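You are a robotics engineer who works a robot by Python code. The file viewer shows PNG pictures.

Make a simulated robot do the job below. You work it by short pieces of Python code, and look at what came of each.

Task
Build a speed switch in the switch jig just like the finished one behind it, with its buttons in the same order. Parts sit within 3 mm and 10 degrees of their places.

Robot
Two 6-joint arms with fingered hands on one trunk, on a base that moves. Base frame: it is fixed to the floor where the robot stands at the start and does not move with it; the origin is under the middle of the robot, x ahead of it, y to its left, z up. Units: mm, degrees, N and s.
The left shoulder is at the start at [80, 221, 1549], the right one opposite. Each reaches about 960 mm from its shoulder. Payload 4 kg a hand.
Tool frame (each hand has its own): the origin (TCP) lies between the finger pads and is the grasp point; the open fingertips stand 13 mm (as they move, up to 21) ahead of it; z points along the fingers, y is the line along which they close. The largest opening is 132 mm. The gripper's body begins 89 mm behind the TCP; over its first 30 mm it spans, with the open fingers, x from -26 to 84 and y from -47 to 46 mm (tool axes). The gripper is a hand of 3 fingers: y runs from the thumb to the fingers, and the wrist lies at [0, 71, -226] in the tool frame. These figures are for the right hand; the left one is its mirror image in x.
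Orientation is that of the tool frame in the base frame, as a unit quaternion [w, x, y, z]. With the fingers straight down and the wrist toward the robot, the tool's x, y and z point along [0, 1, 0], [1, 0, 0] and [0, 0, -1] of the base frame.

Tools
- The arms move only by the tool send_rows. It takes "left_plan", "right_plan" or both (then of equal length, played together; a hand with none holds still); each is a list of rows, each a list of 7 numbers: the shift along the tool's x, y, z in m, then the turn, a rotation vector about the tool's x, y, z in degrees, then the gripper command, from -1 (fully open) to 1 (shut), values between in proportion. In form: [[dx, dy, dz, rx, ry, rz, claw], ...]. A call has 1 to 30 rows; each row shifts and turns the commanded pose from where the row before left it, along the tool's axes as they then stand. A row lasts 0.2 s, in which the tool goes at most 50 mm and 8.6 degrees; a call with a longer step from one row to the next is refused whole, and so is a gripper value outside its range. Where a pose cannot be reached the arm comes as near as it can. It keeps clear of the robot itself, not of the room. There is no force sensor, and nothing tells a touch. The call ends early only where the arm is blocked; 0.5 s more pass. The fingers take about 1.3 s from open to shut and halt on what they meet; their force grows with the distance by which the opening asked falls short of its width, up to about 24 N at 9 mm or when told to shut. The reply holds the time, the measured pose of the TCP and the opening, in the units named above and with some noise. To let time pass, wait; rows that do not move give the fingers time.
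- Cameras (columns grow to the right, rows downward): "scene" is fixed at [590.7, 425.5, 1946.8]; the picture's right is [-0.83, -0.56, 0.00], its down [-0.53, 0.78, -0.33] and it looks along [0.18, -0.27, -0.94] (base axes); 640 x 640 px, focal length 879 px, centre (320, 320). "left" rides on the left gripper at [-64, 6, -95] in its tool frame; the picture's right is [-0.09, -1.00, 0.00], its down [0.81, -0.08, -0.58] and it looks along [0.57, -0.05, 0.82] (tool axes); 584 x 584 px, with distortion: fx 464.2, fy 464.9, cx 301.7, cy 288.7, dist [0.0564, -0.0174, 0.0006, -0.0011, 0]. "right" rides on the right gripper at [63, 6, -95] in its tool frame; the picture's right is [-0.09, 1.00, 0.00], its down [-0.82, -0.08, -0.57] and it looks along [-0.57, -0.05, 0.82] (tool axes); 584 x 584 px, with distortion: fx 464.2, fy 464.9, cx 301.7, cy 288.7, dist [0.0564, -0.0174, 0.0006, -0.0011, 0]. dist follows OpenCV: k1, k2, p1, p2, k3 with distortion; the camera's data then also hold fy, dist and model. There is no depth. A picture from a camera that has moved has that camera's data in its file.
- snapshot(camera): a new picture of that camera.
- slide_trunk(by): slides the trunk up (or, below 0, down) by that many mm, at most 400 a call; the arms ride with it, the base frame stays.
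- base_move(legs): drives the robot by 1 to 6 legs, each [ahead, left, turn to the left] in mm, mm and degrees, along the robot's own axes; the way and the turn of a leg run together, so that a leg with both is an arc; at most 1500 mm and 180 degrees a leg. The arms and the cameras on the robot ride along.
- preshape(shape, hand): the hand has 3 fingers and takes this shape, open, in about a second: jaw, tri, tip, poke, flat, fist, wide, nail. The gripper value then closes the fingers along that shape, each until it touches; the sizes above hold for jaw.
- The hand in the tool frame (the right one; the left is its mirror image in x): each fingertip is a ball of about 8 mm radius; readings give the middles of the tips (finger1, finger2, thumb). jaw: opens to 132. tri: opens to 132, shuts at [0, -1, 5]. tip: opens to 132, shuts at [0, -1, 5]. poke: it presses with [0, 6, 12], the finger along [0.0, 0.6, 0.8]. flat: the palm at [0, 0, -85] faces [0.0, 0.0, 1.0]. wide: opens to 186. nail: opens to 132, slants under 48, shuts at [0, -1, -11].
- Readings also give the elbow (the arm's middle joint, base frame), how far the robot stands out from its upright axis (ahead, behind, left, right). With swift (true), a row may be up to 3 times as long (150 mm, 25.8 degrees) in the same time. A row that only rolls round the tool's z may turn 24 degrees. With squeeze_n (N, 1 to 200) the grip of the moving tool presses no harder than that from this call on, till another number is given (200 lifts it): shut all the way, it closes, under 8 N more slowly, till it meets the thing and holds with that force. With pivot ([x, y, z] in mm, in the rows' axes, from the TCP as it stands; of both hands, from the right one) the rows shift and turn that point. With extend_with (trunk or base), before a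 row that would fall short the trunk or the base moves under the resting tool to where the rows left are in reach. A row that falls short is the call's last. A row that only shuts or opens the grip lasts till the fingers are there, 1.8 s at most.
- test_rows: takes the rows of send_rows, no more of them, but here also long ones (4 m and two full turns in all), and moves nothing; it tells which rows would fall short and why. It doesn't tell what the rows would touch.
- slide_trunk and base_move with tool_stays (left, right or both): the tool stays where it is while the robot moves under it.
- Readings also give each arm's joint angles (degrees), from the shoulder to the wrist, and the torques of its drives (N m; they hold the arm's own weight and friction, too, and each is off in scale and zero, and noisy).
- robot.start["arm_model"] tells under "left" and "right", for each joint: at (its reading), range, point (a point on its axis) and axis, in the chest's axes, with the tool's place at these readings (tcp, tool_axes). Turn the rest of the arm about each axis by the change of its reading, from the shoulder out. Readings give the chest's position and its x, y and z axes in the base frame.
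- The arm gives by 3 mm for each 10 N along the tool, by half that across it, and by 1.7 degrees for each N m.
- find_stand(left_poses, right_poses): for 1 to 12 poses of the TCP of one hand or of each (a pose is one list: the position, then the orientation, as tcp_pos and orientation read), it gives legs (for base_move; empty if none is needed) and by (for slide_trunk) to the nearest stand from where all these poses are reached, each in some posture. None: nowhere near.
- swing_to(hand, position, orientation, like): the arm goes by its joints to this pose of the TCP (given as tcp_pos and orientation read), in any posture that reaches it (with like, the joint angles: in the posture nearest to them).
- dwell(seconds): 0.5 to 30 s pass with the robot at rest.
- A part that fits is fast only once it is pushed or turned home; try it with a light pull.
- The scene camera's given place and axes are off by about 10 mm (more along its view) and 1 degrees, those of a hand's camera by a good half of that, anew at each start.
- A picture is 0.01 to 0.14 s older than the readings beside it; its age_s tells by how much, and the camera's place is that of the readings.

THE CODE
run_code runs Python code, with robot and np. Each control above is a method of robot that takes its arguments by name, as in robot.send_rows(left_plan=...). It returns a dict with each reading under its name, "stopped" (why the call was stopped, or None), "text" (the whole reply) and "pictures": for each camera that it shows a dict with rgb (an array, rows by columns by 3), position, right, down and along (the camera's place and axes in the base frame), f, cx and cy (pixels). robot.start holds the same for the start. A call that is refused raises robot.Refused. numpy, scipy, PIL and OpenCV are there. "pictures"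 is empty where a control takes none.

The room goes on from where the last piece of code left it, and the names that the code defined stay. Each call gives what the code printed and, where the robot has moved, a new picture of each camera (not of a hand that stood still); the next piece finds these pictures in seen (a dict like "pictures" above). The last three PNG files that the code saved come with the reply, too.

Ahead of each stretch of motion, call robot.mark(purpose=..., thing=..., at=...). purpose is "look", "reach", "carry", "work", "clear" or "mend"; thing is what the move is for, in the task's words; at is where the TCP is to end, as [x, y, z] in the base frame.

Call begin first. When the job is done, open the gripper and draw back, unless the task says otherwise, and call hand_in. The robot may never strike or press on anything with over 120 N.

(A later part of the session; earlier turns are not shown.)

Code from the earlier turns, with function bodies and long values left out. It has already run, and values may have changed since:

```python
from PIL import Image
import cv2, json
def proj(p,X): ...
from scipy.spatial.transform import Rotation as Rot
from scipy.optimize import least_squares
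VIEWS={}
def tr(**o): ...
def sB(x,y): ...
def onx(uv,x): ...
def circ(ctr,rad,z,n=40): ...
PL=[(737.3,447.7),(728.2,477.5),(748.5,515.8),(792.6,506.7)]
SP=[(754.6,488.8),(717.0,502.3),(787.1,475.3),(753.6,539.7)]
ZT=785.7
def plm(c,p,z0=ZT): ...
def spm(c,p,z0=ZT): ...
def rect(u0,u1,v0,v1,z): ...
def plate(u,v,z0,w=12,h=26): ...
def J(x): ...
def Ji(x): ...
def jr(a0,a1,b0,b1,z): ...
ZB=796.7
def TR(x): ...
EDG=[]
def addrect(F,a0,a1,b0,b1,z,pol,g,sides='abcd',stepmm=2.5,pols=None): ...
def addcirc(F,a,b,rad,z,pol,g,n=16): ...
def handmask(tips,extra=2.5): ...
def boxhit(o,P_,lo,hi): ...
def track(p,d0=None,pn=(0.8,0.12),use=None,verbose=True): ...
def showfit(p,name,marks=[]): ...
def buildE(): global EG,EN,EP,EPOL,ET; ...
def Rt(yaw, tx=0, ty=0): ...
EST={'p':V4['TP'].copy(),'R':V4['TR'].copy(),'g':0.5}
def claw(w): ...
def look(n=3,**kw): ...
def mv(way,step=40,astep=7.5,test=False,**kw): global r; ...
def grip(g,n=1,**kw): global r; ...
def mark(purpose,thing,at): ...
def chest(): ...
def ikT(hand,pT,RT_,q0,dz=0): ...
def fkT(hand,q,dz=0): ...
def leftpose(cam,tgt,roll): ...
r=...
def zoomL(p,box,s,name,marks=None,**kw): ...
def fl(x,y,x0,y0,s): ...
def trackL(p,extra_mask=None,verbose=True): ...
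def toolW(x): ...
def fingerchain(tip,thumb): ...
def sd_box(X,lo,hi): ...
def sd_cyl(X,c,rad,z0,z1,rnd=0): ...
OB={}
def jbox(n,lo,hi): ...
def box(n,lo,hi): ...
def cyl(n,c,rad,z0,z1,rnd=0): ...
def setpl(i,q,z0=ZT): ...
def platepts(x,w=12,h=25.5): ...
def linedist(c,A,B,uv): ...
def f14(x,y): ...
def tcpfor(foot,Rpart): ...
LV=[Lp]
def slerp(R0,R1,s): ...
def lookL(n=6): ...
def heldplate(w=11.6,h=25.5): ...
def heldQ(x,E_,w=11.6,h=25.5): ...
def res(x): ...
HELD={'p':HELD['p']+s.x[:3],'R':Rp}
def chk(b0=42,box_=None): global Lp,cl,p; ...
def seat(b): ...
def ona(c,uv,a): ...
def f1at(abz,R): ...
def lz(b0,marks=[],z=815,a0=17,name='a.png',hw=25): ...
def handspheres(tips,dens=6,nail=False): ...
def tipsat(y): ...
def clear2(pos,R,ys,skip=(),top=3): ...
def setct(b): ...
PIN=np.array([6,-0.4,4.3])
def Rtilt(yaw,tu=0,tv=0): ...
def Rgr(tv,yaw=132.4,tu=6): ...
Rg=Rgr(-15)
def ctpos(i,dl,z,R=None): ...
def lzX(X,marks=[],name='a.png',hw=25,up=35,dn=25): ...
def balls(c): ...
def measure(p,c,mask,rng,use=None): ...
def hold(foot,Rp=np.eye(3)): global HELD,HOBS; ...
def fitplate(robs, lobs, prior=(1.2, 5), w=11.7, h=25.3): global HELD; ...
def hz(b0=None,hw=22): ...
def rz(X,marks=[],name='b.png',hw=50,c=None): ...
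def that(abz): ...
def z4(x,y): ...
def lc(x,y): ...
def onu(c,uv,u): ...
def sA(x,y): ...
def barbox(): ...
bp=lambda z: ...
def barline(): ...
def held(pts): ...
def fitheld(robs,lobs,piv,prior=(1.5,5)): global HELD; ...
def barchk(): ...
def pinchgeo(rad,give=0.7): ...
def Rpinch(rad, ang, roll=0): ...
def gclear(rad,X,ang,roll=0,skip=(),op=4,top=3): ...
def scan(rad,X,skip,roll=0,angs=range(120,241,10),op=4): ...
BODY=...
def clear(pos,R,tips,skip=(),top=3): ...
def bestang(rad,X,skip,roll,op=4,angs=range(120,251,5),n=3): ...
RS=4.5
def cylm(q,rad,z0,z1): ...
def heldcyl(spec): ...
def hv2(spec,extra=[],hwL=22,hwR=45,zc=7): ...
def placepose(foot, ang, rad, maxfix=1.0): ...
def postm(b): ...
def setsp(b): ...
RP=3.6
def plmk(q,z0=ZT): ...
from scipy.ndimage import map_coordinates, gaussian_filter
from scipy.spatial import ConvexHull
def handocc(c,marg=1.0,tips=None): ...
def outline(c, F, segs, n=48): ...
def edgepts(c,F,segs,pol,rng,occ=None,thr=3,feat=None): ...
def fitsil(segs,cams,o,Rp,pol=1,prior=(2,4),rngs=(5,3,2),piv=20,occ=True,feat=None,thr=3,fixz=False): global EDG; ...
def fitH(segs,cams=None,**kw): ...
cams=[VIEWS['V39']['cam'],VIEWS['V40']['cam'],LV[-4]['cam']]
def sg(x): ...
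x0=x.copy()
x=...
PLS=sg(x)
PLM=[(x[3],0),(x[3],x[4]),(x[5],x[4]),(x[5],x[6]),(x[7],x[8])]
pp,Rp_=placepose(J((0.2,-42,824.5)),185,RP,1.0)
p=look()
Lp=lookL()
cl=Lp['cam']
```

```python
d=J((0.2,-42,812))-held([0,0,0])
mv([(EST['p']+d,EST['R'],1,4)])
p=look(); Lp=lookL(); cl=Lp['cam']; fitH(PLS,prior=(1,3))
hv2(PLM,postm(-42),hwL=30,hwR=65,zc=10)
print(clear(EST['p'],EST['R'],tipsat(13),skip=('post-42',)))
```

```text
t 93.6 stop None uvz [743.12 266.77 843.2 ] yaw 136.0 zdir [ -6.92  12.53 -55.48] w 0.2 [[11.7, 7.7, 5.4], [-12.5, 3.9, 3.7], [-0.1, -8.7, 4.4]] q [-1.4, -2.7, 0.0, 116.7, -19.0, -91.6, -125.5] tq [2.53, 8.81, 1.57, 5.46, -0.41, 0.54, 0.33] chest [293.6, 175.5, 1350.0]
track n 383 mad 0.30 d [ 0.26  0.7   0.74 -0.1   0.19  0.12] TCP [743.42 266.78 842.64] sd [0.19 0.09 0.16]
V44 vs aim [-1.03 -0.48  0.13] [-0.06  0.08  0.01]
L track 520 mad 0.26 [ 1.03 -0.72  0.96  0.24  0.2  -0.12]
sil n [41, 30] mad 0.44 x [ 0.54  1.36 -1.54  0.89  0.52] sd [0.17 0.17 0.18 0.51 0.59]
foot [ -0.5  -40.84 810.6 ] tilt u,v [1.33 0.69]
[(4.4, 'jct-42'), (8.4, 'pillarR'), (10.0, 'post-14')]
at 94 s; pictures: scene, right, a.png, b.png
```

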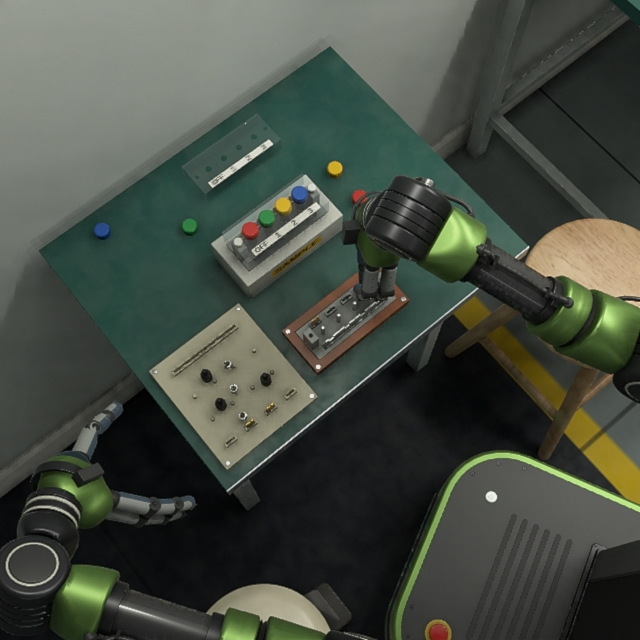

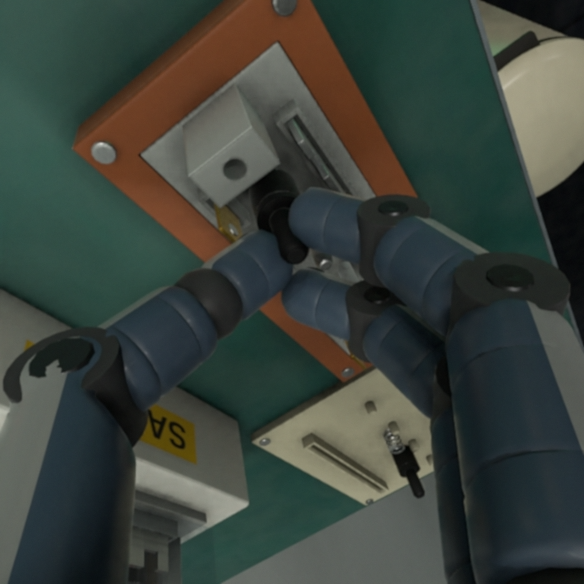

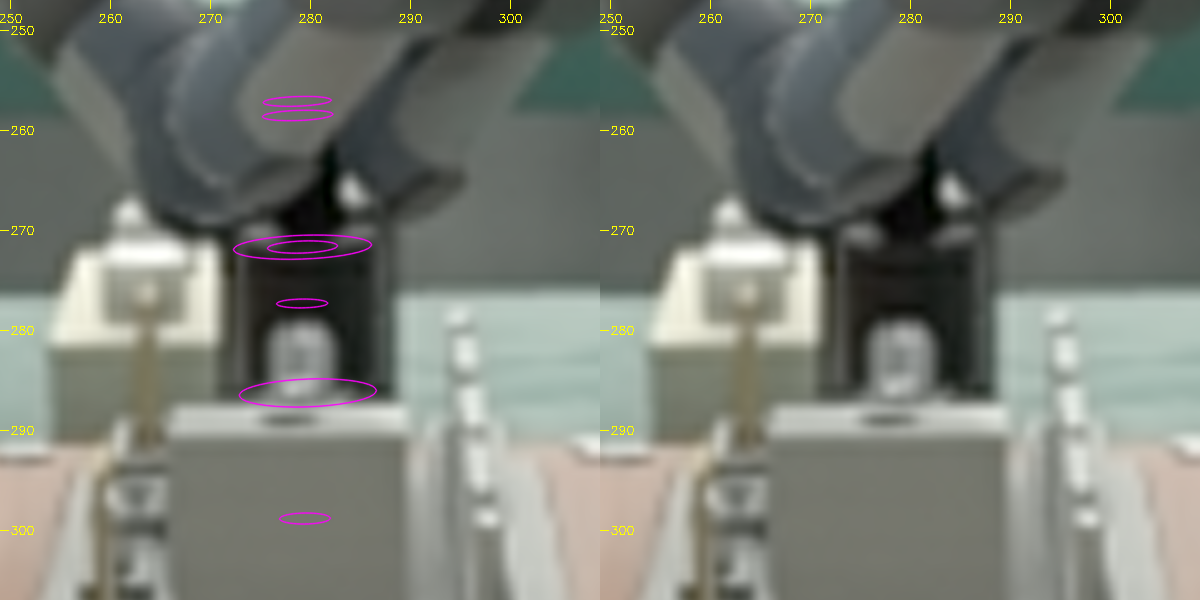

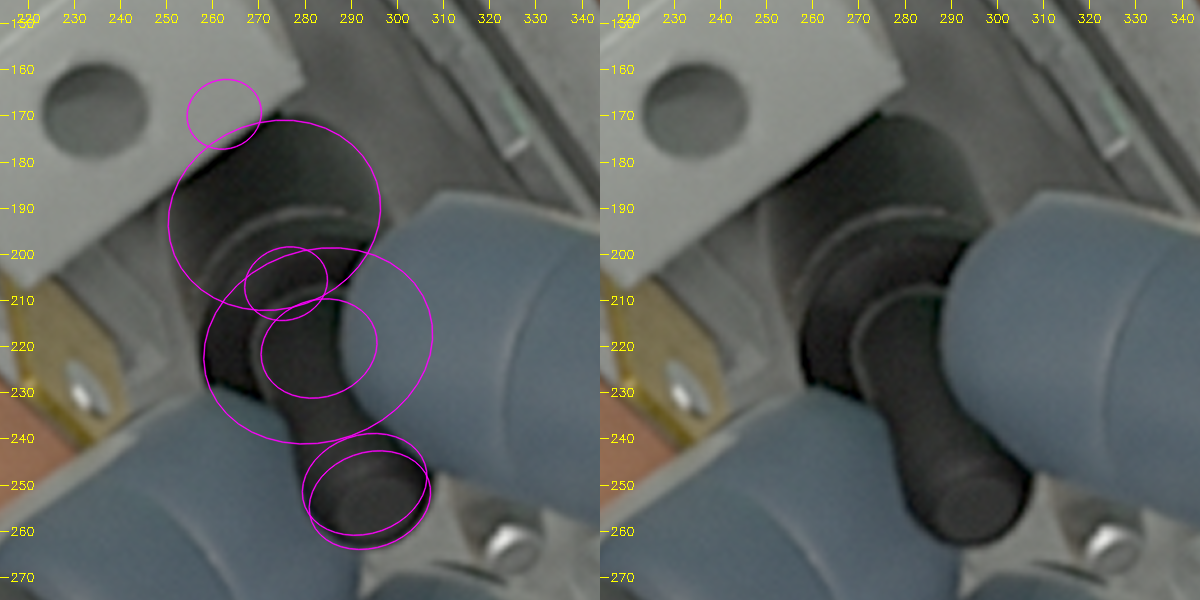

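```python
def setjpl(b): q=J((0,b,0))[:2]; cyl('jplb%d'%b,q,7.1,ZB+14,ZB+29.5); cyl('jpls%d'%b,q,3.7,ZB+14,ZB+46.5,1.5)
setjpl(-42)
for i in range(3):
    for roll in (0,-15,-25,-35):
        print('spring',i,'roll',roll,bestang(RS,[*SP[i],797.3],('sp%d'%i,),roll,n=2))
for b in (-14,14,42):
    for roll in (0,-15,-25):
        print('post',b,'roll',roll,bestang(RS,J((0,b,830.5)),('post%d'%b,),roll,n=2))
```

```text
spring 0 roll 0 [(150, [(-2.6, 'plb2'), (-2.4, 'peg02')], -112, -76), (235, [(-3.5, 'peg02'), (-2.4, 'plb2')], -73, -152)]
spring 0 roll -15 [(140, [(-2.1, 'peg02'), (-0.8, 'pls2')], -110, -62), (135, [(-2.3, 'peg02'), (-2.2, 'pls2')], -112, -57)]
spring 0 roll -25 [(135, [(-1.9, 'peg02'), (-1.1, 'plb2')], -106, -53), (140, [(-2.1, 'peg02'), (-1.8, 'pls2')], -103, -58)]
spring 0 roll -35 [(210, [(-0.4, 'plb2'), (-0.3, 'tray')], -72, -132), (220, [(-0.6, 'pls2'), (-0.4, 'plb2')], -73, -143)]
spring 1 roll 0 [(245, [(-3.9, 'tslot2'), (-3.4, 'ct2')], -73, -159), (240, [(-4.3, 'tslot2'), (-2.4, 'ct2')], -74, -153)]
spring 1 roll -15 [(140, [(-3.4, 'tslot2'), (-1.8, 'ct2')], -113, -59), (145, [(-3.8, 'tslot2'), (-2.9, 'ct2')], -110, -63)]
spring 1 roll -25 [(130, [(-2.3, 'tslot2'), (-0.1, 'tray')], -111, -44), (135, [(-3.0, 'tslot2'), (-0.9, 'ct2')], -108, -49)]
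spring 1 roll -35 [(120, [(-0.7, 'ct1'), (-0.6, 'tslot2')], -109, -28), (125, [(-1.5, 'tslot2'), (-0.3, 'tray')], -106, -33)]
spring 2 roll 0 [(200, [(-1.1, 'peg11'), (-1.0, 'plb3')], -85, -121), (205, [(-1.6, 'peg11'), (-0.2, 'plb3')], -83, -126)]
spring 2 roll -15 [(185, [(-1.0, 'plb3'), (0.3, 'tray')], -86, -107), (195, [(-1.1, 'plb3'), (-0.6, 'peg11')], -82, -117)]
spring 2 roll -25 [(190, [(-0.1, 'tray'), (-0.0, 'peg11')], -78, -112), (185, [(-0.2, 'plb3'), (-0.1, 'tray')], -80, -106)]
spring 2 roll -35 [(120, [(-0.3, 'tray'), (1.5, 'pls3')], -103, -35), (125, [(-0.3, 'tray'), (0.7, 'pls3')], -100, -40)]
post -14 roll 0 [(230, [(3.5, 'jbar'), (6.0, 'jplb-42')], -81, -167), (215, [(3.3, 'post14'), (3.5, 'jbar')], -85, -152)]
post -14 roll -15 [(225, [(5.4, 'jbar'), (6.9, 'jplb-42')], -86, -164), (220, [(4.8, 'jbar'), (6.4, 'post14')], -86, -159)]
post -14 roll -25 [(225, [(4.8, 'jbar'), (6.9, 'jplb-42')], -88, -165), (220, [(4.4, 'jbar'), (7.8, 'jplb-42')], -87, -160)]
post 14 roll 0 [(230, [(3.5, 'jbar'), (5.9, 'jct42')], -82, -164), (215, [(3.3, 'post42'), (3.5, 'jbar')], -86, -149)]
post 14 roll -15 [(225, [(5.4, 'jbar'), (6.0, 'jct42')], -85, -161), (230, [(5.4, 'jct42'), (5.9, 'jbar')], -86, -166)]
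post 14 roll -25 [(140, [(5.5, 'jbar'), (6.5, 'jpls-42')], -105, -75), (230, [(5.3, 'jct42'), (5.4, 'jbar')], -88, -166)]
post 42 roll 0 [(165, [(-6.8, 'pillarL'), (-1.4, 'jct42')], -111, -106), (235, [(-6.9, 'pillarL'), (2.9, 'jct42')], -81, -166)]
post 42 roll -15 [(145, [(-2.9, 'pillarL'), (0.2, 'jct42')], -112, -82), (230, [(-3.1, 'pillarL'), (1.7, 'jct42')], -85, -162)]
post 42 roll -25 [(155, [(-0.5, 'jct42'), (-0.0, 'pillarL')], -98, -87), (160, [(-0.6, 'jct42'), (0.3, 'pillarL')], -96, -92)]
at 94 s; pictures: none, as the robot has not moved
```

```python
for i in (1,2):
    for tv in (0,-8,-15):
        R=Rgr(tv)
        print('ct',i,'tv',tv,[(dl,clear2(ctpos(i,dl,809,R),R,(8,11),skip=('ct%d'%i,),top=2)) for dl in (-3,0,2)])
for i in (0,2,3):
    print('pl',i,bestang(3.6,[*PL[i],814],('pls%d'%i,),-15,n=2))
print(Rg, PIN)
```

```text
ct 1 tv 0 [(-3, [(-2.9, 'ct2'), (2.8, 'pls0')]), (0, [(-5.0, 'ct2'), (3.5, 'pls0')]), (2, [(-6.0, 'ct2'), (4.1, 'pls0')])]
ct 1 tv -8 [(-3, [(0.2, 'ct2'), (1.5, 'pls0')]), (0, [(-2.1, 'ct2'), (1.4, 'pls0')]), (2, [(-3.4, 'ct2'), (1.5, 'pls0')])]
ct 1 tv -15 [(-3, [(0.6, 'pls0'), (2.5, 'ct2')]), (0, [(-0.2, 'pls0'), (0.2, 'ct2')]), (2, [(-1.2, 'ct2'), (-0.4, 'pls0')])]
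ct 2 tv 0 [(-3, [(-0.8, 'sp1'), (4.5, 'tslot2')]), (0, [(-2.4, 'sp1'), (5.5, 'tslot2')]), (2, [(-2.4, 'sp1'), (5.5, 'tslot2')])]
ct 2 tv -8 [(-3, [(-1.7, 'sp1'), (4.9, 'tslot2')]), (0, [(-2.5, 'sp1'), (4.9, 'tslot2')]), (2, [(-2.5, 'sp1'), (4.9, 'tslot2')])]
ct 2 tv -15 [(-3, [(-2.3, 'sp1'), (4.6, 'tslot2')]), (0, [(-2.4, 'sp1'), (4.6, 'tslot2')]), (2, [(-2.4, 'sp1'), (4.6, 'tslot2')])]
pl 0 [(150, [(3.4, 'plb0'), (11.3, 'peg00')], -111, -74), (155, [(3.4, 'plb0'), (11.7, 'peg00')], -108, -78)]
pl 2 [(145, [(3.4, 'plb2'), (9.2, 'sp0')], -111, -63), (150, [(3.4, 'plb2'), (10.2, 'sp0')], -109, -68)]
pl 3 [(135, [(3.4, 'plb3'), (14.9, 'peg12')], -112, -56), (140, [(3.4, 'plb3'), (14.3, 'peg12')], -109, -61)]
[[-0.73 -0.67 -0.1 ]
 [-0.67  0.7   0.26]
 [-0.1   0.26 -0.96]] [ 6.  -0.4  4.3]
at 94 s; pictures: none, as the robot has not moved
```

```python
gx,gy=np.meshgrid(np.arange(680,860,.5),np.arange(410,570,.5))
G=np.c_[gx.ravel(),gy.ravel(),np.full(gx.size,ZT+4)]
im=np.full(gx.shape+(3,),255,np.uint8); im=cv2.resize(im,None,fx=2,fy=2)
for k,f in OB.items():
    if k in('tray',): continue
    m=(f(G)<0).reshape(gx.shape)
    if m.any():
        im[cv2.resize(m.astype(np.uint8),None,fx=2,fy=2)>0]=(150,150,220); c_=G[m.ravel()].mean(0); print(k,c_[:2],end='; ')
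        cv2.putText(im,k,(int((c_[0]-680)*4),int((c_[1]-410)*4)),0,.5,(0,0,0),1)
Image.fromarray(im).save('a.png')
print()
def best2(rad,X,skip,rolls=(0,-15,-25,-35,-45),angs=range(100,261,5),op=3,n=3,lift=30):
    out=[]
    for roll in rolls:
        for ang in angs:
            c_,pos,R=gclear(rad,X,ang,roll,skip,op); out.append((c_[0][0],ang,roll,c_,pos,R))
    out.sort(key=lambda t:-t[0]); k=0
    for v,ang,roll,c_,pos,R in out:
        q,e=ikT('right',pos+[0,0,lift],R,r['right_joint angles'])
        if e<0.5 and q[5]>-113 and q[6]>-168:
            print('    ang',ang,'roll',roll,c_[:3],round(q[5]),round(q[6])); k+=1
            if k>=n: break
print('B'); best2(RS,[*SP[1],797.9],('sp1','ct1','ct2'))
print('C'); best2(RS,[*SP[2],797.9],('sp2',))
print('A'); best2(RS,[*SP[0],797.9],('sp0',))
print('A w/o P3'); best2(RS,[*SP[0],797.9],('sp0','plb2','pls2'))
```

```text
tslot0 [702.   433.25]; tslot1 [701.75 467.25]; ct1 [701.5  467.25]; tslot2 [701.25 501.25]; ct2 [701.5  501.25]; tslot3 [701.25 535.25]; plb0 [737.32 447.68]; pls0 [737.29 447.71]; plb2 [748.5  515.76]; pls2 [748.5  515.78]; plb3 [792.62 506.72]; pls3 [792.59 506.74]; sp0 [754.56 488.8 ]; sp1 [717.  502.3]; sp2 [787.06 475.3 ]; peg00 [742.   433.77]; peg10 [782.   433.77]; peg01 [741.75 467.8 ]; peg11 [781.75 467.8 ]; peg02 [741.5  501.77]; peg12 [781.5  501.77]; peg03 [741.25 535.8 ]; peg13 [781.25 535.8 ]; 
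B
    ang 105 roll -45 [(1.0, 'tray'), (1.2, 'tslot1'), (2.4, 'tslot2')] -111 -6
    ang 110 roll -45 [(1.0, 'tray'), (1.5, 'tslot2'), (2.4, 'tslot1')] -108 -11
    ang 115 roll -35 [(0.5, 'tslot2'), (0.7, 'tray'), (3.5, 'pls2')] -112 -23
C
    ang 105 roll -45 [(1.0, 'tray'), (1.1, 'peg11'), (2.8, 'plb3')] -105 -13
    ang 110 roll -45 [(1.0, 'tray'), (1.7, 'peg11'), (3.7, 'peg12')] -102 -18
    ang 115 roll -45 [(1.0, 'tray'), (2.3, 'peg11'), (3.6, 'peg12')] -98 -23
A
    ang 215 roll -45 [(0.2, 'pls2'), (1.0, 'tray'), (1.2, 'sp2')] -69 -141
    ang 160 roll -45 [(0.1, 'peg02'), (0.3, 'pls2'), (1.0, 'tray')] -73 -70
    ang 165 roll -45 [(0.1, 'peg02'), (0.1, 'pls2'), (1.0, 'tray')] -70 -76
A w/o P3
    ang 175 roll 0 [(1.5, 'tray'), (1.6, 'peg02'), (2.7, 'sp2')] -100 -97
    ang 180 roll 0 [(1.5, 'tray'), (3.0, 'peg02'), (3.1, 'sp2')] -98 -101
    ang 185 roll 0 [(1.5, 'tray'), (3.6, 'peg02'), (3.8, 'sp2')] -95 -106
at 94 s; pictures: a.png
```

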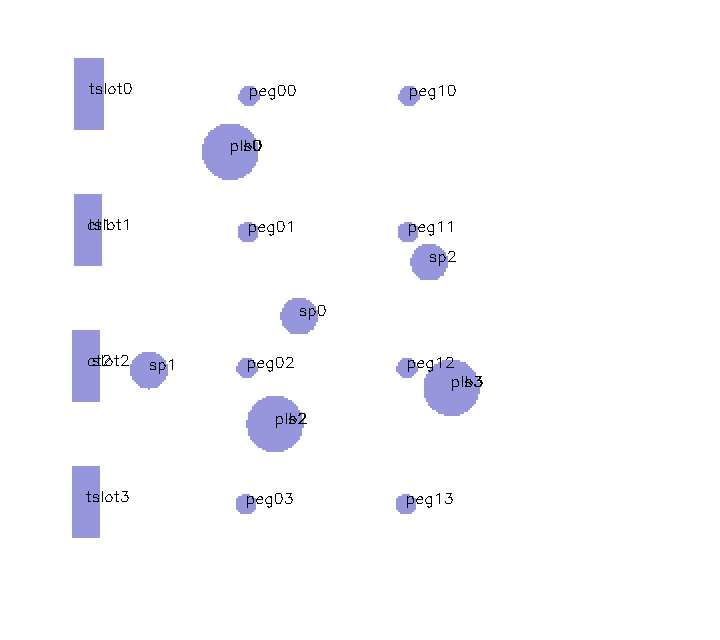

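```python
OB0=dict(OB)
for lab,cts in (('no inner contacts',()),('inner contacts',(14,-14))):
    for b in cts: setct(b)
    print(lab)
    for b in (-14,14,42):
        for roll in (-15,-25,-35,-45):
            print('  post',b,end=' '); best2(RS,J((0,b,831)),('post%d'%b,),rolls=(roll,),n=1,op=3)
OB.clear(); OB.update(OB0)
```

```text
no inner contacts
  post -14     ang 225 roll -15 [(6.3, 'jbar'), (7.0, 'jplb-42'), (8.4, 'post14')] -86 -164
  post -14     ang 225 roll -25 [(5.6, 'jbar'), (7.0, 'jplb-42'), (8.8, 'jpls-42')] -88 -165
  post -14     ang 225 roll -35 [(5.2, 'jbar'), (7.0, 'jplb-42'), (7.1, 'jpls-42')] -90 -165
  post -14     ang 170 roll -45 [(5.2, 'jbar'), (5.3, 'jct-42'), (9.6, 'jplb-42')] -73 -111
  post 14     ang 225 roll -15 [(6.3, 'jbar'), (6.7, 'jct42'), (8.4, 'post42')] -86 -161
  post 14     ang 230 roll -25 [(6.2, 'jbar'), (6.4, 'jct42'), (10.1, 'post42')] -88 -166
  post 14     ang 230 roll -35 [(5.7, 'jbar'), (6.8, 'jct42'), (9.3, 'post42')] -90 -166
  post 14     ang 155 roll -45 [(6.0, 'jbar'), (7.4, 'jpls-42'), (11.3, 'post-14')] -74 -85
  post 42     ang 145 roll -15 [(-2.4, 'pillarL'), (-0.7, 'jct42'), (4.8, 'jbar')] -112 -83
  post 42     ang 160 roll -25 [(0.2, 'jct42'), (0.5, 'pillarL'), (4.4, 'jbar')] -96 -92
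  post 42     ang 155 roll -35 [(0.4, 'jct42'), (0.7, 'pillarL'), (5.2, 'jbar')] -88 -83
  post 42     ang 155 roll -45 [(0.1, 'jct42'), (0.6, 'pillarL'), (6.1, 'jbar')] -75 -81
inner contacts
  post -14     ang 225 roll -15 [(0.6, 'jct-14'), (6.3, 'jbar'), (6.7, 'jct14')] -86 -164
  post -14     ang 225 roll -25 [(1.6, 'jct-14'), (5.6, 'jbar'), (6.5, 'jct14')] -88 -165
  post -14     ang 225 roll -35 [(1.4, 'jct-14'), (5.2, 'jbar'), (6.5, 'jct14')] -90 -165
  post -14     ang 225 roll -45 [(1.1, 'jct-14'), (5.0, 'jpls-42'), (5.4, 'jbar')] -92 -165
  post 14     ang 230 roll -15 [(2.0, 'jct14'), (6.3, 'jct42'), (6.7, 'jbar')] -86 -166
  post 14     ang 230 roll -25 [(2.4, 'jct14'), (6.2, 'jbar'), (6.4, 'jct42')] -88 -166
  post 14     ang 110 roll -35 [(4.8, 'post-14'), (5.5, 'jct14'), (6.4, 'jpls-42')] -113 -39
  post 14     ang 100 roll -45 [(4.3, 'post-14'), (6.3, 'post42'), (8.2, 'jct14')] -111 -21
  post 42     ang 145 roll -15 [(-2.4, 'pillarL'), (-0.7, 'jct42'), (4.8, 'jbar')] -112 -83
  post 42     ang 160 roll -25 [(0.2, 'jct42'), (0.5, 'pillarL'), (4.4, 'jbar')] -96 -92
  post 42     ang 155 roll -35 [(0.4, 'jct42'), (0.7, 'pillarL'), (5.2, 'jbar')] -88 -83
  post 42     ang 155 roll -45 [(0.1, 'jct42'), (0.6, 'pillarL'), (3.7, 'jct14')] -75 -81
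at 94 s; pictures: none, as the robot has not moved
```

```python
for roll in (-30,-35,-40):
    for ang in (110,115,120,125,130,180,185,190):
        c_,pos,R=gclear(RS,[*SP[2],797.7],ang,roll,('sp2','tray'),3.3); q,e=ikT('right',pos+[0,0,60],R,r['right_joint angles'])
        path=min(gclear(RS,[*SP[2],797.7+dz],ang,roll,('sp2','tray'),3.3)[0][0] for dz in (4,8,14,20,26))
        print(roll,ang,c_,path,q.round(0)[4:],round(e,1))
for ang in range(120,235,10): print(ang,gclear(RS,J((0,-14,830)),ang,-35,('post-14',),3.3)[0])
```

```text
-30 110 [(1.6, 'peg11'), (2.6, 'plb3'), (2.8, 'pls3')] (2.9, 'pls3') [ -33. -115.  -31.] 4.2
-30 115 [(1.9, 'pls3'), (2.2, 'peg11'), (3.5, 'peg12')] (4.4, 'pls3') [ -33. -114.  -36.] 0.0
-30 120 [(0.6, 'pls3'), (2.8, 'peg11'), (4.4, 'peg12')] (3.1, 'pls3') [ -33. -111.  -41.] 0.0
-30 125 [(-0.4, 'pls3'), (3.4, 'peg11'), (5.2, 'peg12')] (1.9, 'pls3') [ -33. -108.  -46.] 0.0
-30 130 [(-1.3, 'pls3'), (4.1, 'peg11'), (5.1, 'plb3')] (1.0, 'pls3') [ -33. -106.  -51.] 0.0
-30 180 [(1.1, 'plb3'), (1.4, 'peg11'), (2.4, 'pls3')] (2.4, 'pls3') [ -15.  -83. -102.] 0.0
-30 185 [(0.8, 'peg11'), (1.1, 'plb3'), (3.5, 'pls3')] (2.6, 'plb3') [ -12.  -81. -107.] 0.0
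-30 190 [(0.1, 'plb3'), (0.3, 'peg11'), (3.5, 'pls3')] (2.2, 'plb3') [  -9.  -80. -113.] 0.0
-35 110 [(1.6, 'peg11'), (3.0, 'plb3'), (3.2, 'peg12')] (4.3, 'pls3') [ -35. -113.  -28.] 0.0
-35 115 [(2.2, 'peg11'), (2.9, 'pls3'), (3.4, 'peg12')] (4.9, 'peg11') [ -35. -110.  -33.] 0.0
-35 120 [(2.0, 'pls3'), (2.8, 'peg11'), (4.2, 'peg12')] (4.3, 'pls3') [ -35. -107.  -38.] 0.0
-35 125 [(1.2, 'pls3'), (3.4, 'peg11'), (5.3, 'peg12')] (3.4, 'pls3') [ -34. -105.  -43.] 0.0
-35 130 [(0.6, 'pls3'), (4.1, 'peg11'), (6.0, 'peg12')] (2.6, 'pls3') [ -33. -102.  -48.] 0.0
-35 180 [(1.4, 'peg11'), (2.7, 'pls3'), (2.8, 'plb3')] (2.7, 'pls3') [ -11.  -79. -101.] 0.0
-35 185 [(0.8, 'peg11'), (1.4, 'plb3'), (4.0, 'pls3')] (3.8, 'peg11') [  -8.  -78. -107.] 0.0
-35 190 [(0.3, 'peg11'), (0.5, 'plb3'), (3.7, 'pls3')] (3.4, 'peg11') [  -4.  -77. -113.] 0.0
-40 110 [(1.6, 'peg11'), (3.3, 'peg12'), (3.4, 'plb3')] (4.4, 'peg11') [ -37. -109.  -25.] 0.0
-40 115 [(2.2, 'peg11'), (3.3, 'peg12'), (4.1, 'pls3')] (4.9, 'peg11') [ -36. -106.  -30.] 0.0
-40 120 [(2.8, 'peg11'), (3.5, 'pls3'), (4.0, 'peg12')] (5.4, 'peg11') [ -36. -103.  -35.] 0.0
-40 125 [(2.9, 'pls3'), (3.4, 'peg11'), (5.1, 'peg12')] (4.9, 'pls3') [ -35. -100.  -40.] 0.0
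-40 130 [(2.5, 'pls3'), (4.1, 'peg11'), (6.1, 'peg12')] (4.3, 'pls3') [-34. -97. -45.] 0.0
-40 180 [(-2.2, 'pillarL'), (1.4, 'peg11'), (3.1, 'pls3')] (1.7, 'pillarL') [  -7.  -75. -101.] 0.0
-40 185 [(0.8, 'peg11'), (2.8, 'plb3'), (4.1, 'pillarL')] (3.8, 'peg11') [  -3.  -74. -107.] 0.0
-40 190 [(0.3, 'peg11'), (2.2, 'plb3'), (4.0, 'pls3')] (3.4, 'peg11') [   1.  -74. -113.] 0.0
120 [(-11.5, 'jpls-42'), (-1.8, 'jplb-42'), (4.1, 'post-42')]
130 [(-8.2, 'jpls-42'), (-0.7, 'jplb-42'), (5.2, 'jct-42')]
140 [(-3.3, 'jpls-42'), (1.2, 'jplb-42'), (4.2, 'jct-42')]
150 [(1.5, 'jpls-42'), (3.9, 'jct-42'), (4.0, 'jplb-42')]
160 [(4.0, 'jbar'), (4.8, 'jct-42'), (6.3, 'jpls-42')]
170 [(3.7, 'jbar'), (6.4, 'jct-42'), (10.5, 'jplb-42')]
180 [(3.6, 'jbar'), (9.0, 'jct-42'), (11.8, 'post14')]
190 [(3.6, 'jbar'), (11.1, 'post14'), (12.3, 'jct-42')]
200 [(3.6, 'jbar'), (10.2, 'post14'), (11.7, 'jplb-42')]
210 [(3.7, 'jbar'), (9.6, 'jplb-42'), (10.4, 'post14')]
220 [(4.0, 'jbar'), (7.7, 'jplb-42'), (8.9, 'jpls-42')]
230 [(4.8, 'jbar'), (5.2, 'jpls-42'), (5.7, 'jplb-42')]
at 94 s; pictures: none, as the robot has not moved
```

```python
p0=EST['p'].copy(); R0=EST['R'].copy(); g=claw(10)
mark('clear','plunger',p0+[0,0,26])
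mv([(p0,R0,g),(p0+[.3,0,.5],R0,g),(p0+[.5,0,8],R0,g),(p0+[.5,0,26],R0,g)])
p=look(); Lp=lookL(); cl=Lp['cam']
o,Rq=fitsil(PLS,[p['cam'],cl],J((0,-42,811)),np.eye(3),prior=(1,3)); print(Ji(o),np.degrees(Rq[:2,2]))
mk=[circ(J((0,-42,0)),rad,810.7+z) for rad,z in PLM]+[seat(-42)]
lz(-42,mk,z=828,a0=0,hw=30); rz(J((0,-42,828)),mk,hw=70)
```

```text
t 95.6 stop None uvz [745.11 268.5  866.  ] yaw 136.0 zdir [ -6.92  12.53 -55.48] w 10.6 [[11.4, 13.3, 6.5], [-12.3, 12.8, 5.5], [0.0, -13.6, 4.1]] q [-1.5, -1.3, 0.0, 119.3, -19.1, -95.5, -126.8] tq [2.94, 9.39, 2.12, 4.89, -0.46, 0.32, 0.28] chest [293.8, 175.5, 1349.9]
track n 418 mad 0.26 d [ 0.85 -0.39  0.98 -0.02  0.11  0.08] TCP [745.23 267.73 865.71] sd [0.23 0.11 0.19]
V45 vs aim [ 1.3   0.95 -2.93] [ 0.01 -0.01 -0.01]
L track 522 mad 0.25 [ 0.87 -0.68  1.02  0.25  0.18 -0.12]
sil n [72, 51] mad 0.33 x [ 0.26  1.12 -0.63 -0.66  0.77] sd [0.06 0.1  0.15 0.25 0.25]
[ -0.   -41.11 810.38] [0.77 0.66]
at 96 s; pictures: scene, right, a.png, b.png
```

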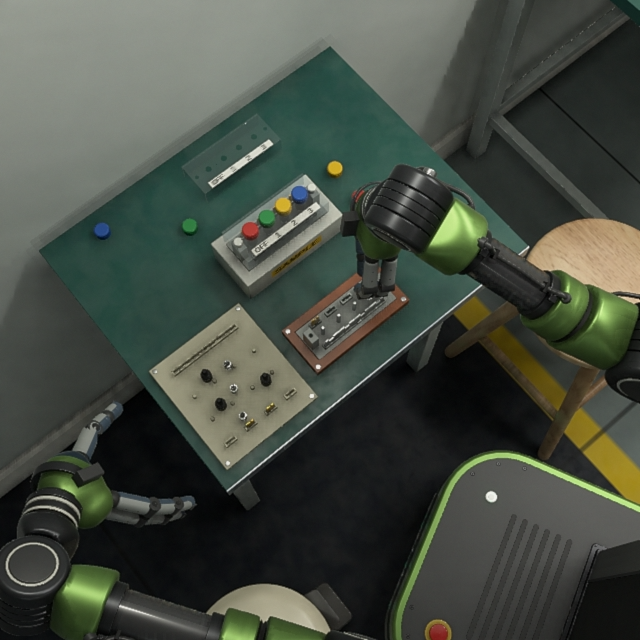

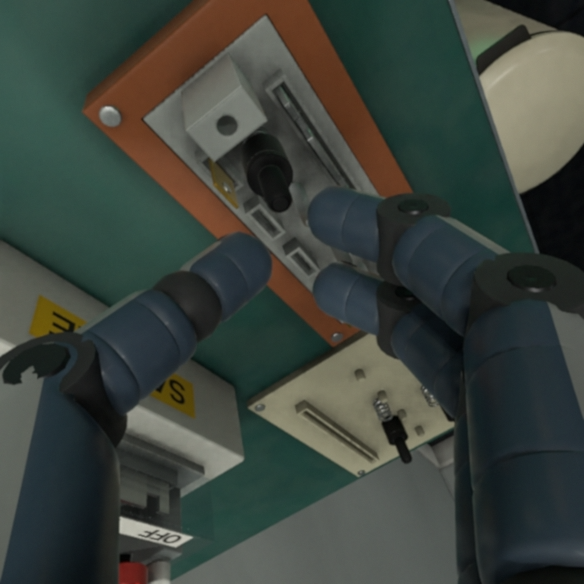

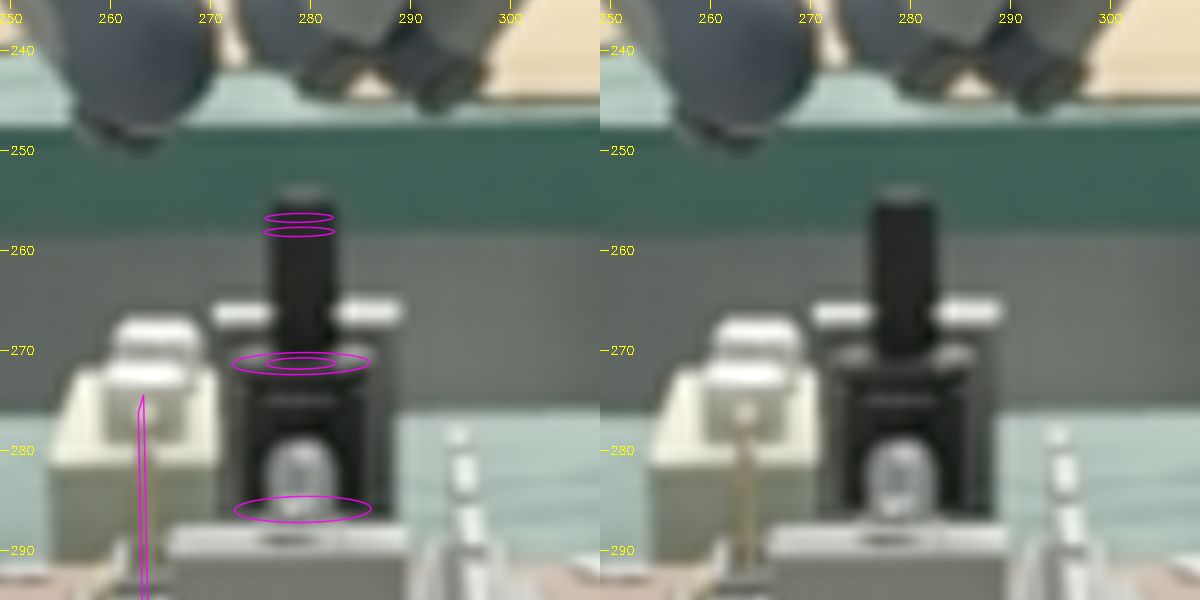

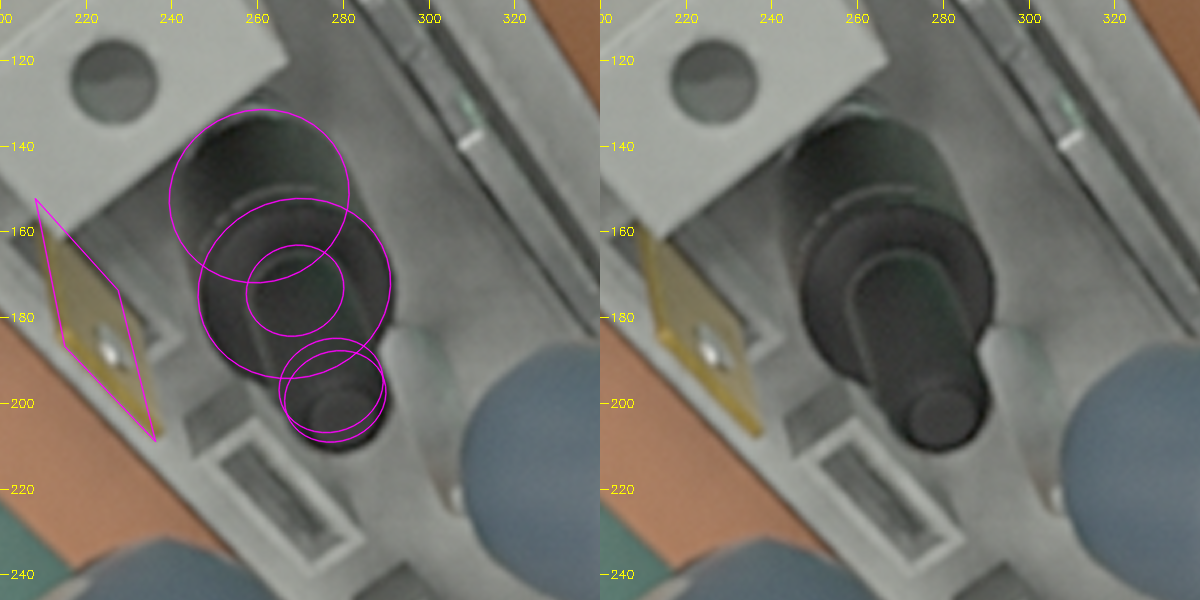

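```python
def setjpl(b): q=J((0,b,0))[:2]; cyl('jplb%d'%b,q,7.1,ZB+14,ZB+30.5); cyl('jpls%d'%b,q,3.7,ZB+14,ZB+48,1.5)
setjpl(-42)
def pathclear(way,y=13,skip=(),n=8):
    p0,R0=EST['p'],EST['R']; out=[]
    for w in way:
        out.append(min(clear(p0+(np.array(w[0])-p0)*s,slerp(R0,w[1],s),tipsat(y),skip,top=1)[0] for s in np.linspace(0,1,n))); p0,R0=np.array(w[0]),w[1]
    return out
_,pg,Rs=gclear(RS,[*SP[2],797.6],120,-37,('sp2',))
hov=pg+[0,0,20]
mid=EST['p']+(hov-EST['p'])*0.75; mid[2]=868
way=[(mid,slerp(EST['R'],Rs,0.8),g),(hov+[0,0,18],Rs,g),(hov,Rs,g,12)]
print(pathclear(way)); mv(way,test=True)
print('body low',(BODY@Rs.T+pg)[:,2].min())
```

```text
[(10.7, 'jpls-42'), (17.3, 'pls3'), (9.3, 'pls3')]
12 every row is in reach
right fingertips at the last pose, as now bent (base frame): [[886.0, 248.0, 821.0], [905.0, 240.0, 834.0], [890.0, 219.0, 819.0]]
body low 831.9423833188204
at 96 s; pictures: scene
```

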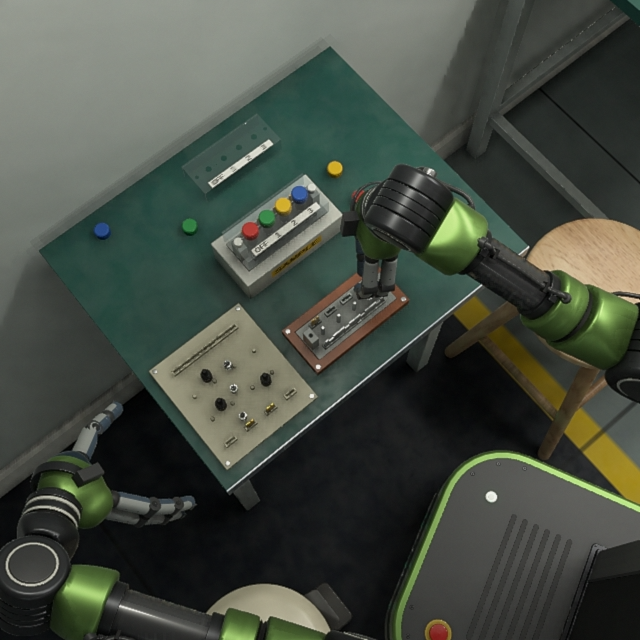

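```python
mark('reach','spring',pg)
mv(way)
p=look(); Lp=lookL(); cl=Lp['cam']
mk=cylm(SP[2],4.5,ZT+.4,ZT+13.6)
lzX([*SP[2],800],mk+balls(cl),hw=50,up=70,dn=40); rz([*SP[2],795],mk,hw=50)
```

```text
t 98.5 stop None uvz [786.47 472.58 826.1 ] yaw 80.1 zdir [ 28.08  20.14 -45.71] w 10.7 [[11.4, 13.3, 6.5], [-12.3, 12.8, 5.5], [0.0, -13.6, 4.1]] q [-28.1, 12.0, 0.0, 91.2, -34.4, -101.4, -33.0] tq [4.11, 12.17, 1.35, 5.55, -0.76, 0.43, 0.27] chest [294.9, 175.6, 1349.0]
track n 66 mad 0.07 d [-0.32 -0.02  1.22  0.05  0.   -0.03] TCP [784.64 472.9  826.7 ] sd [0.33 0.34 0.26]
V46 vs aim [-5.36 -0.63  2.33] [ 0.08  0.05 -0.08]
L track 413 mad 0.25 [ 0.82 -1.02  1.04  0.23  0.17 -0.14]
at 99 s; pictures: scene, right, a.png, b.png
```

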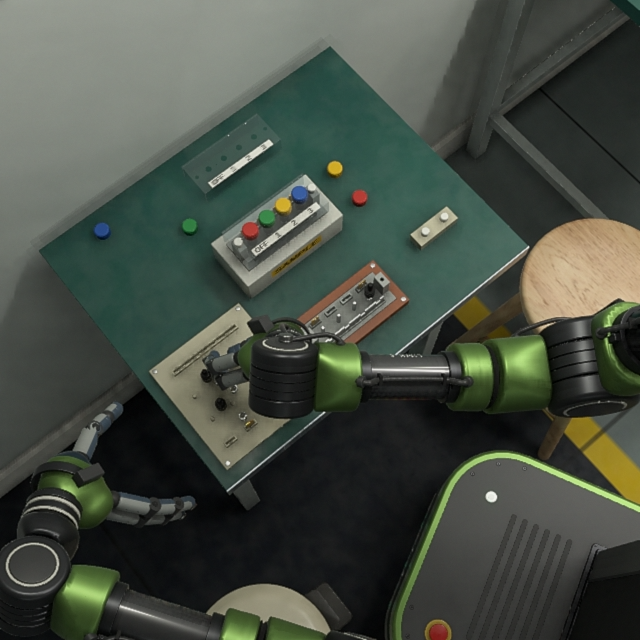

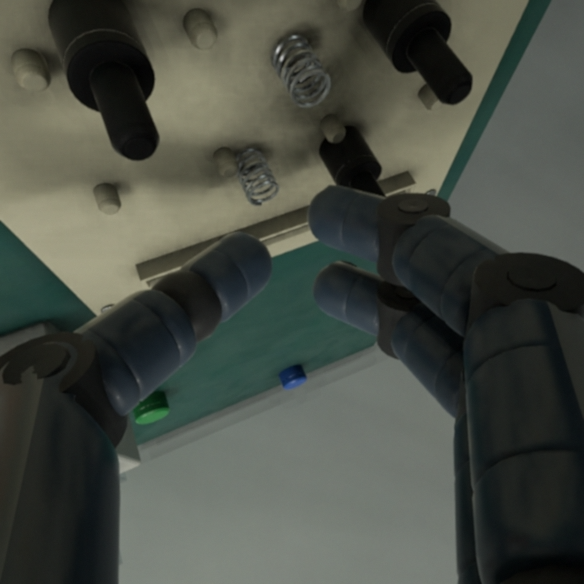

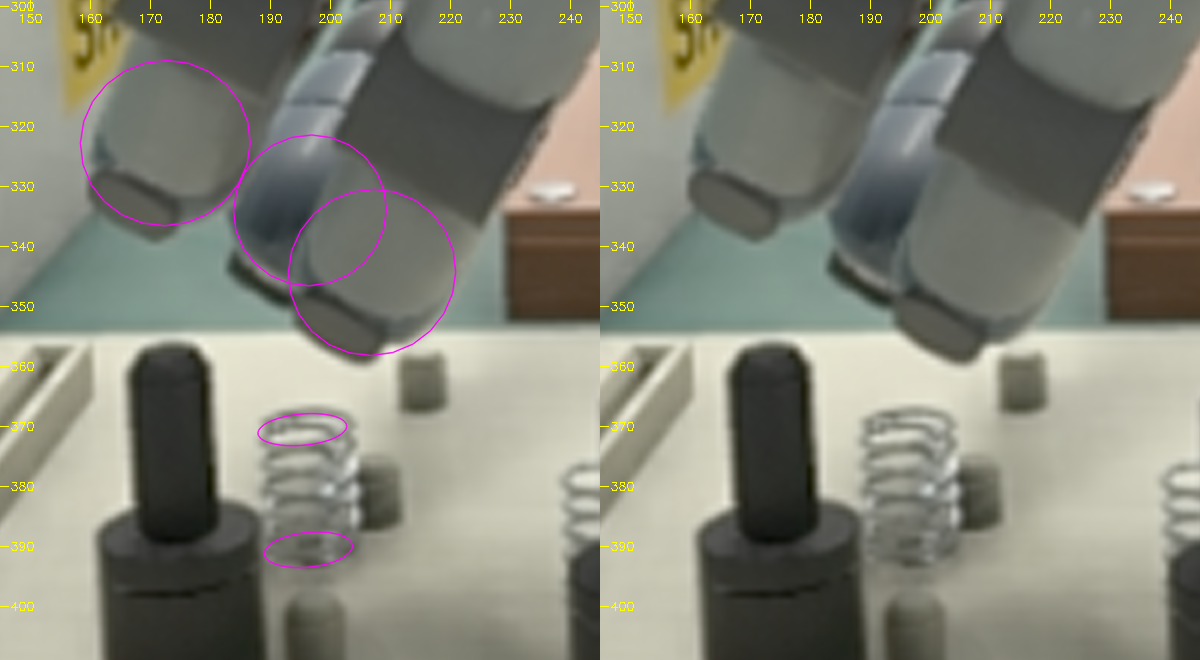

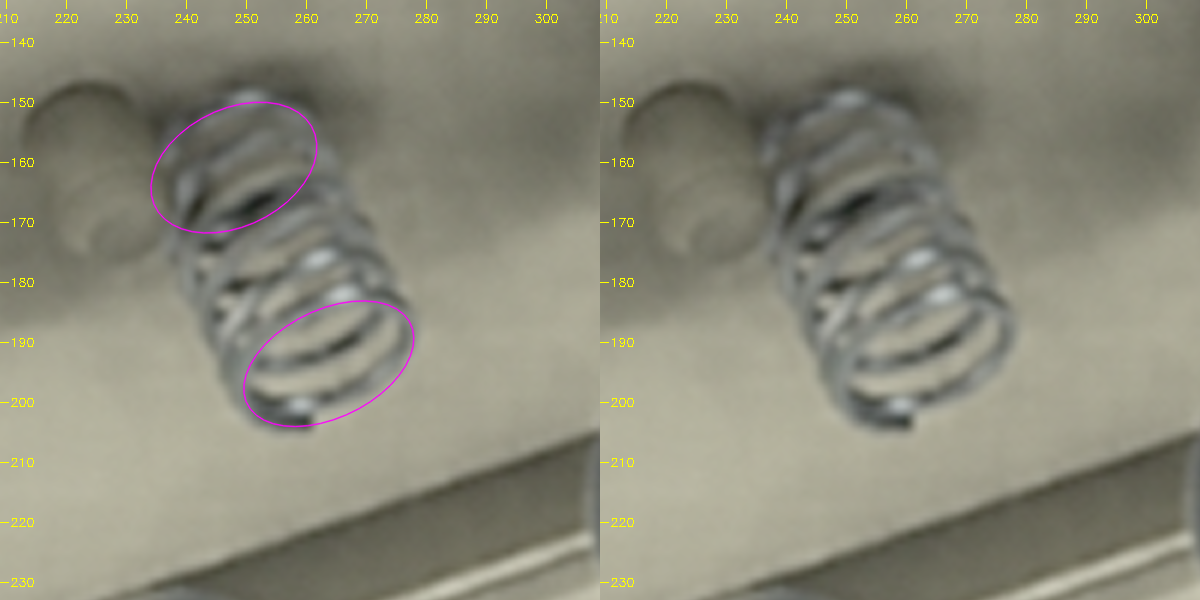

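```python
SP[2]=(786.6,475.3)
_,pg,Rs=gclear(RS,[*SP[2],797.6],120,-37,('sp2',))
mv([(pg+[0,0,14],Rs,g),(pg+[0,0,1],Rs,g,7)])
p=look(); Lp=lookL(); cl=Lp['cam']
print('pinch pt',toolW(pinchgeo(RS)[1]),SP[2])
mk=cylm(SP[2],4.5,ZT+.4,ZT+13.6)
lzX([*SP[2],800],mk+balls(cl),hw=50,up=50,dn=40); rz([*SP[2],795],mk+balls(p['cam']),hw=60)
```

```text
t 99.5 stop None uvz [792.04 474.53 805.9 ] yaw 80.1 zdir [ 28.08  20.14 -45.71] w 10.7 [[11.4, 13.3, 6.5], [-12.3, 12.8, 5.5], [0.0, -13.6, 4.1]] q [-27.5, 12.5, 0.0, 87.3, -34.0, -98.1, -31.5] tq [2.61, 13.36, 1.67, 5.11, -0.75, 0.56, 0.28] chest [295.0, 175.6, 1349.0]
track n 32 mad 0.07 d [ 0.51 -0.27  0.76 -0.01 -0.04 -0.04] TCP [792.29 475.51 805.45] sd [0.68 0.54 0.39]
V47 vs aim [2.8  1.97 0.08] [ 0.05 -0.02 -0.04]
L track 383 mad 0.22 [ 0.85 -0.92  0.93  0.22  0.16 -0.14]
pinch pt [789.4  477.28 798.68] (786.6, 475.3)
at 100 s; pictures: scene, right, a.png, b.png
```

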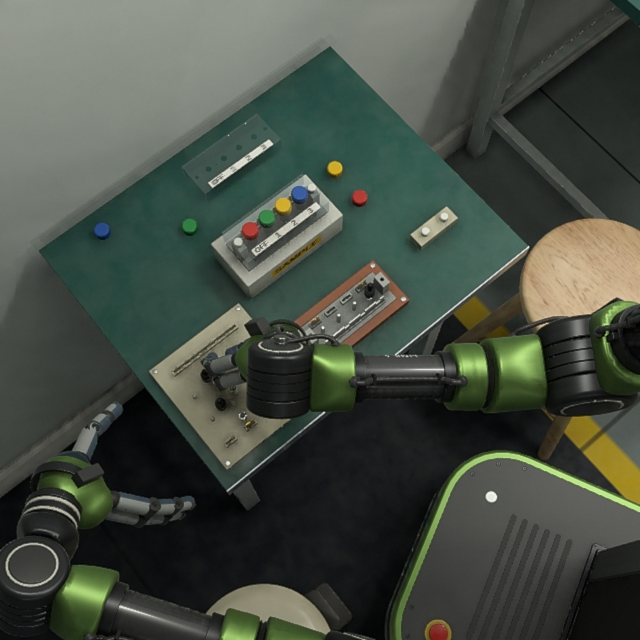

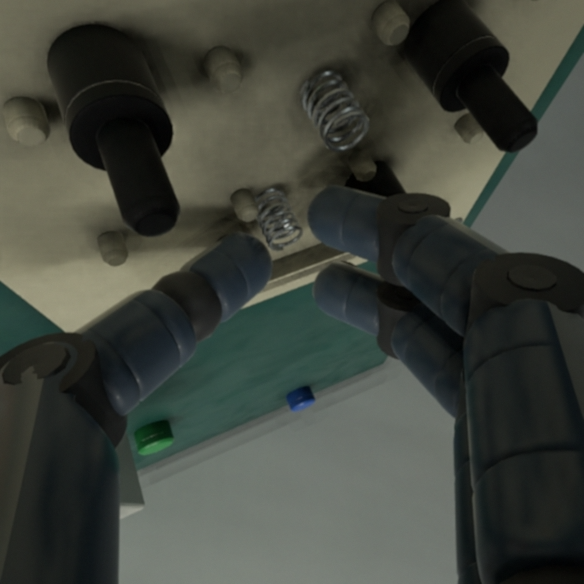

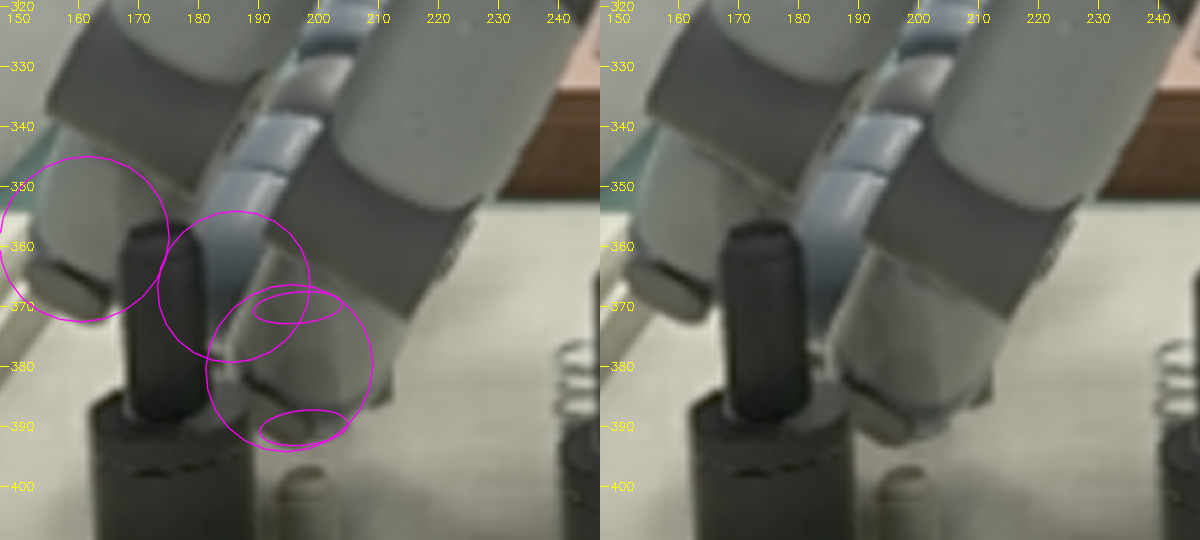

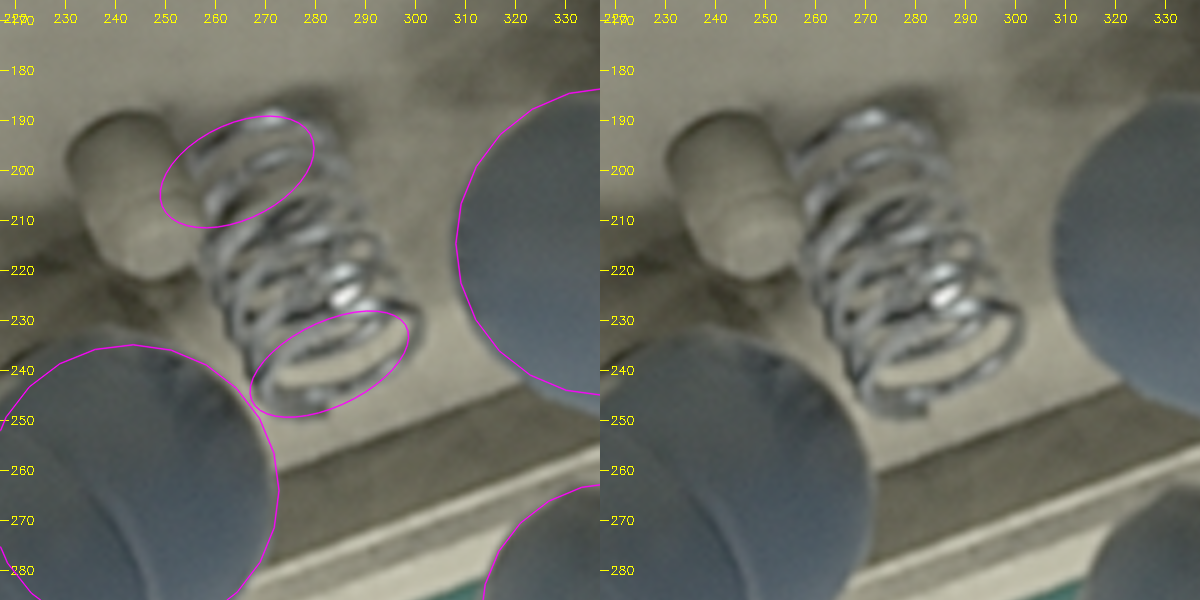

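```python
EST['p']=EST['p']+[-1.0,-0.8,0]
mv([(pg,Rs,g),(pg,Rs,g),(pg,Rs,1),(pg,Rs,1)],squeeze_n=4)
p=look(); Lp=lookL(); cl=Lp['cam']
print('pinch pt',toolW(pinchgeo(RS)[1]),SP[2])
lzX([*SP[2],800],mk+balls(cl),hw=50,up=50,dn=40); rz([*SP[2],795],mk+balls(p['cam']),hw=60)
```

```text
t 101.2 stop None uvz [791.5  473.54 804.8 ] yaw 80.1 zdir [ 28.08  20.14 -45.71] w 2.6 [[11.0, 9.9, 6.2], [-12.2, 4.9, 4.0], [0.2, -9.5, 3.6]] q [-27.5, 12.1, 0.0, 87.4, -33.9, -98.0, -31.4] tq [3.73, 12.46, 1.59, 5.99, -0.79, 0.41, 0.2] chest [294.8, 175.6, 1349.0]
track n 35 mad 0.04 d [-0.19 -0.81  0.54 -0.02  0.01 -0.03] TCP [789.13 472.79 803.67] sd [0.45 0.32 0.25]
V48 vs aim [-0.36 -0.74 -0.7 ] [ 0.04  0.07 -0.05]
L track 382 mad 0.21 [ 0.98 -0.84  0.81  0.22  0.17 -0.14]
pinch pt [786.23 474.57 796.91] (786.6, 475.3)
at 101 s; pictures: scene, right, a.png, b.png
```

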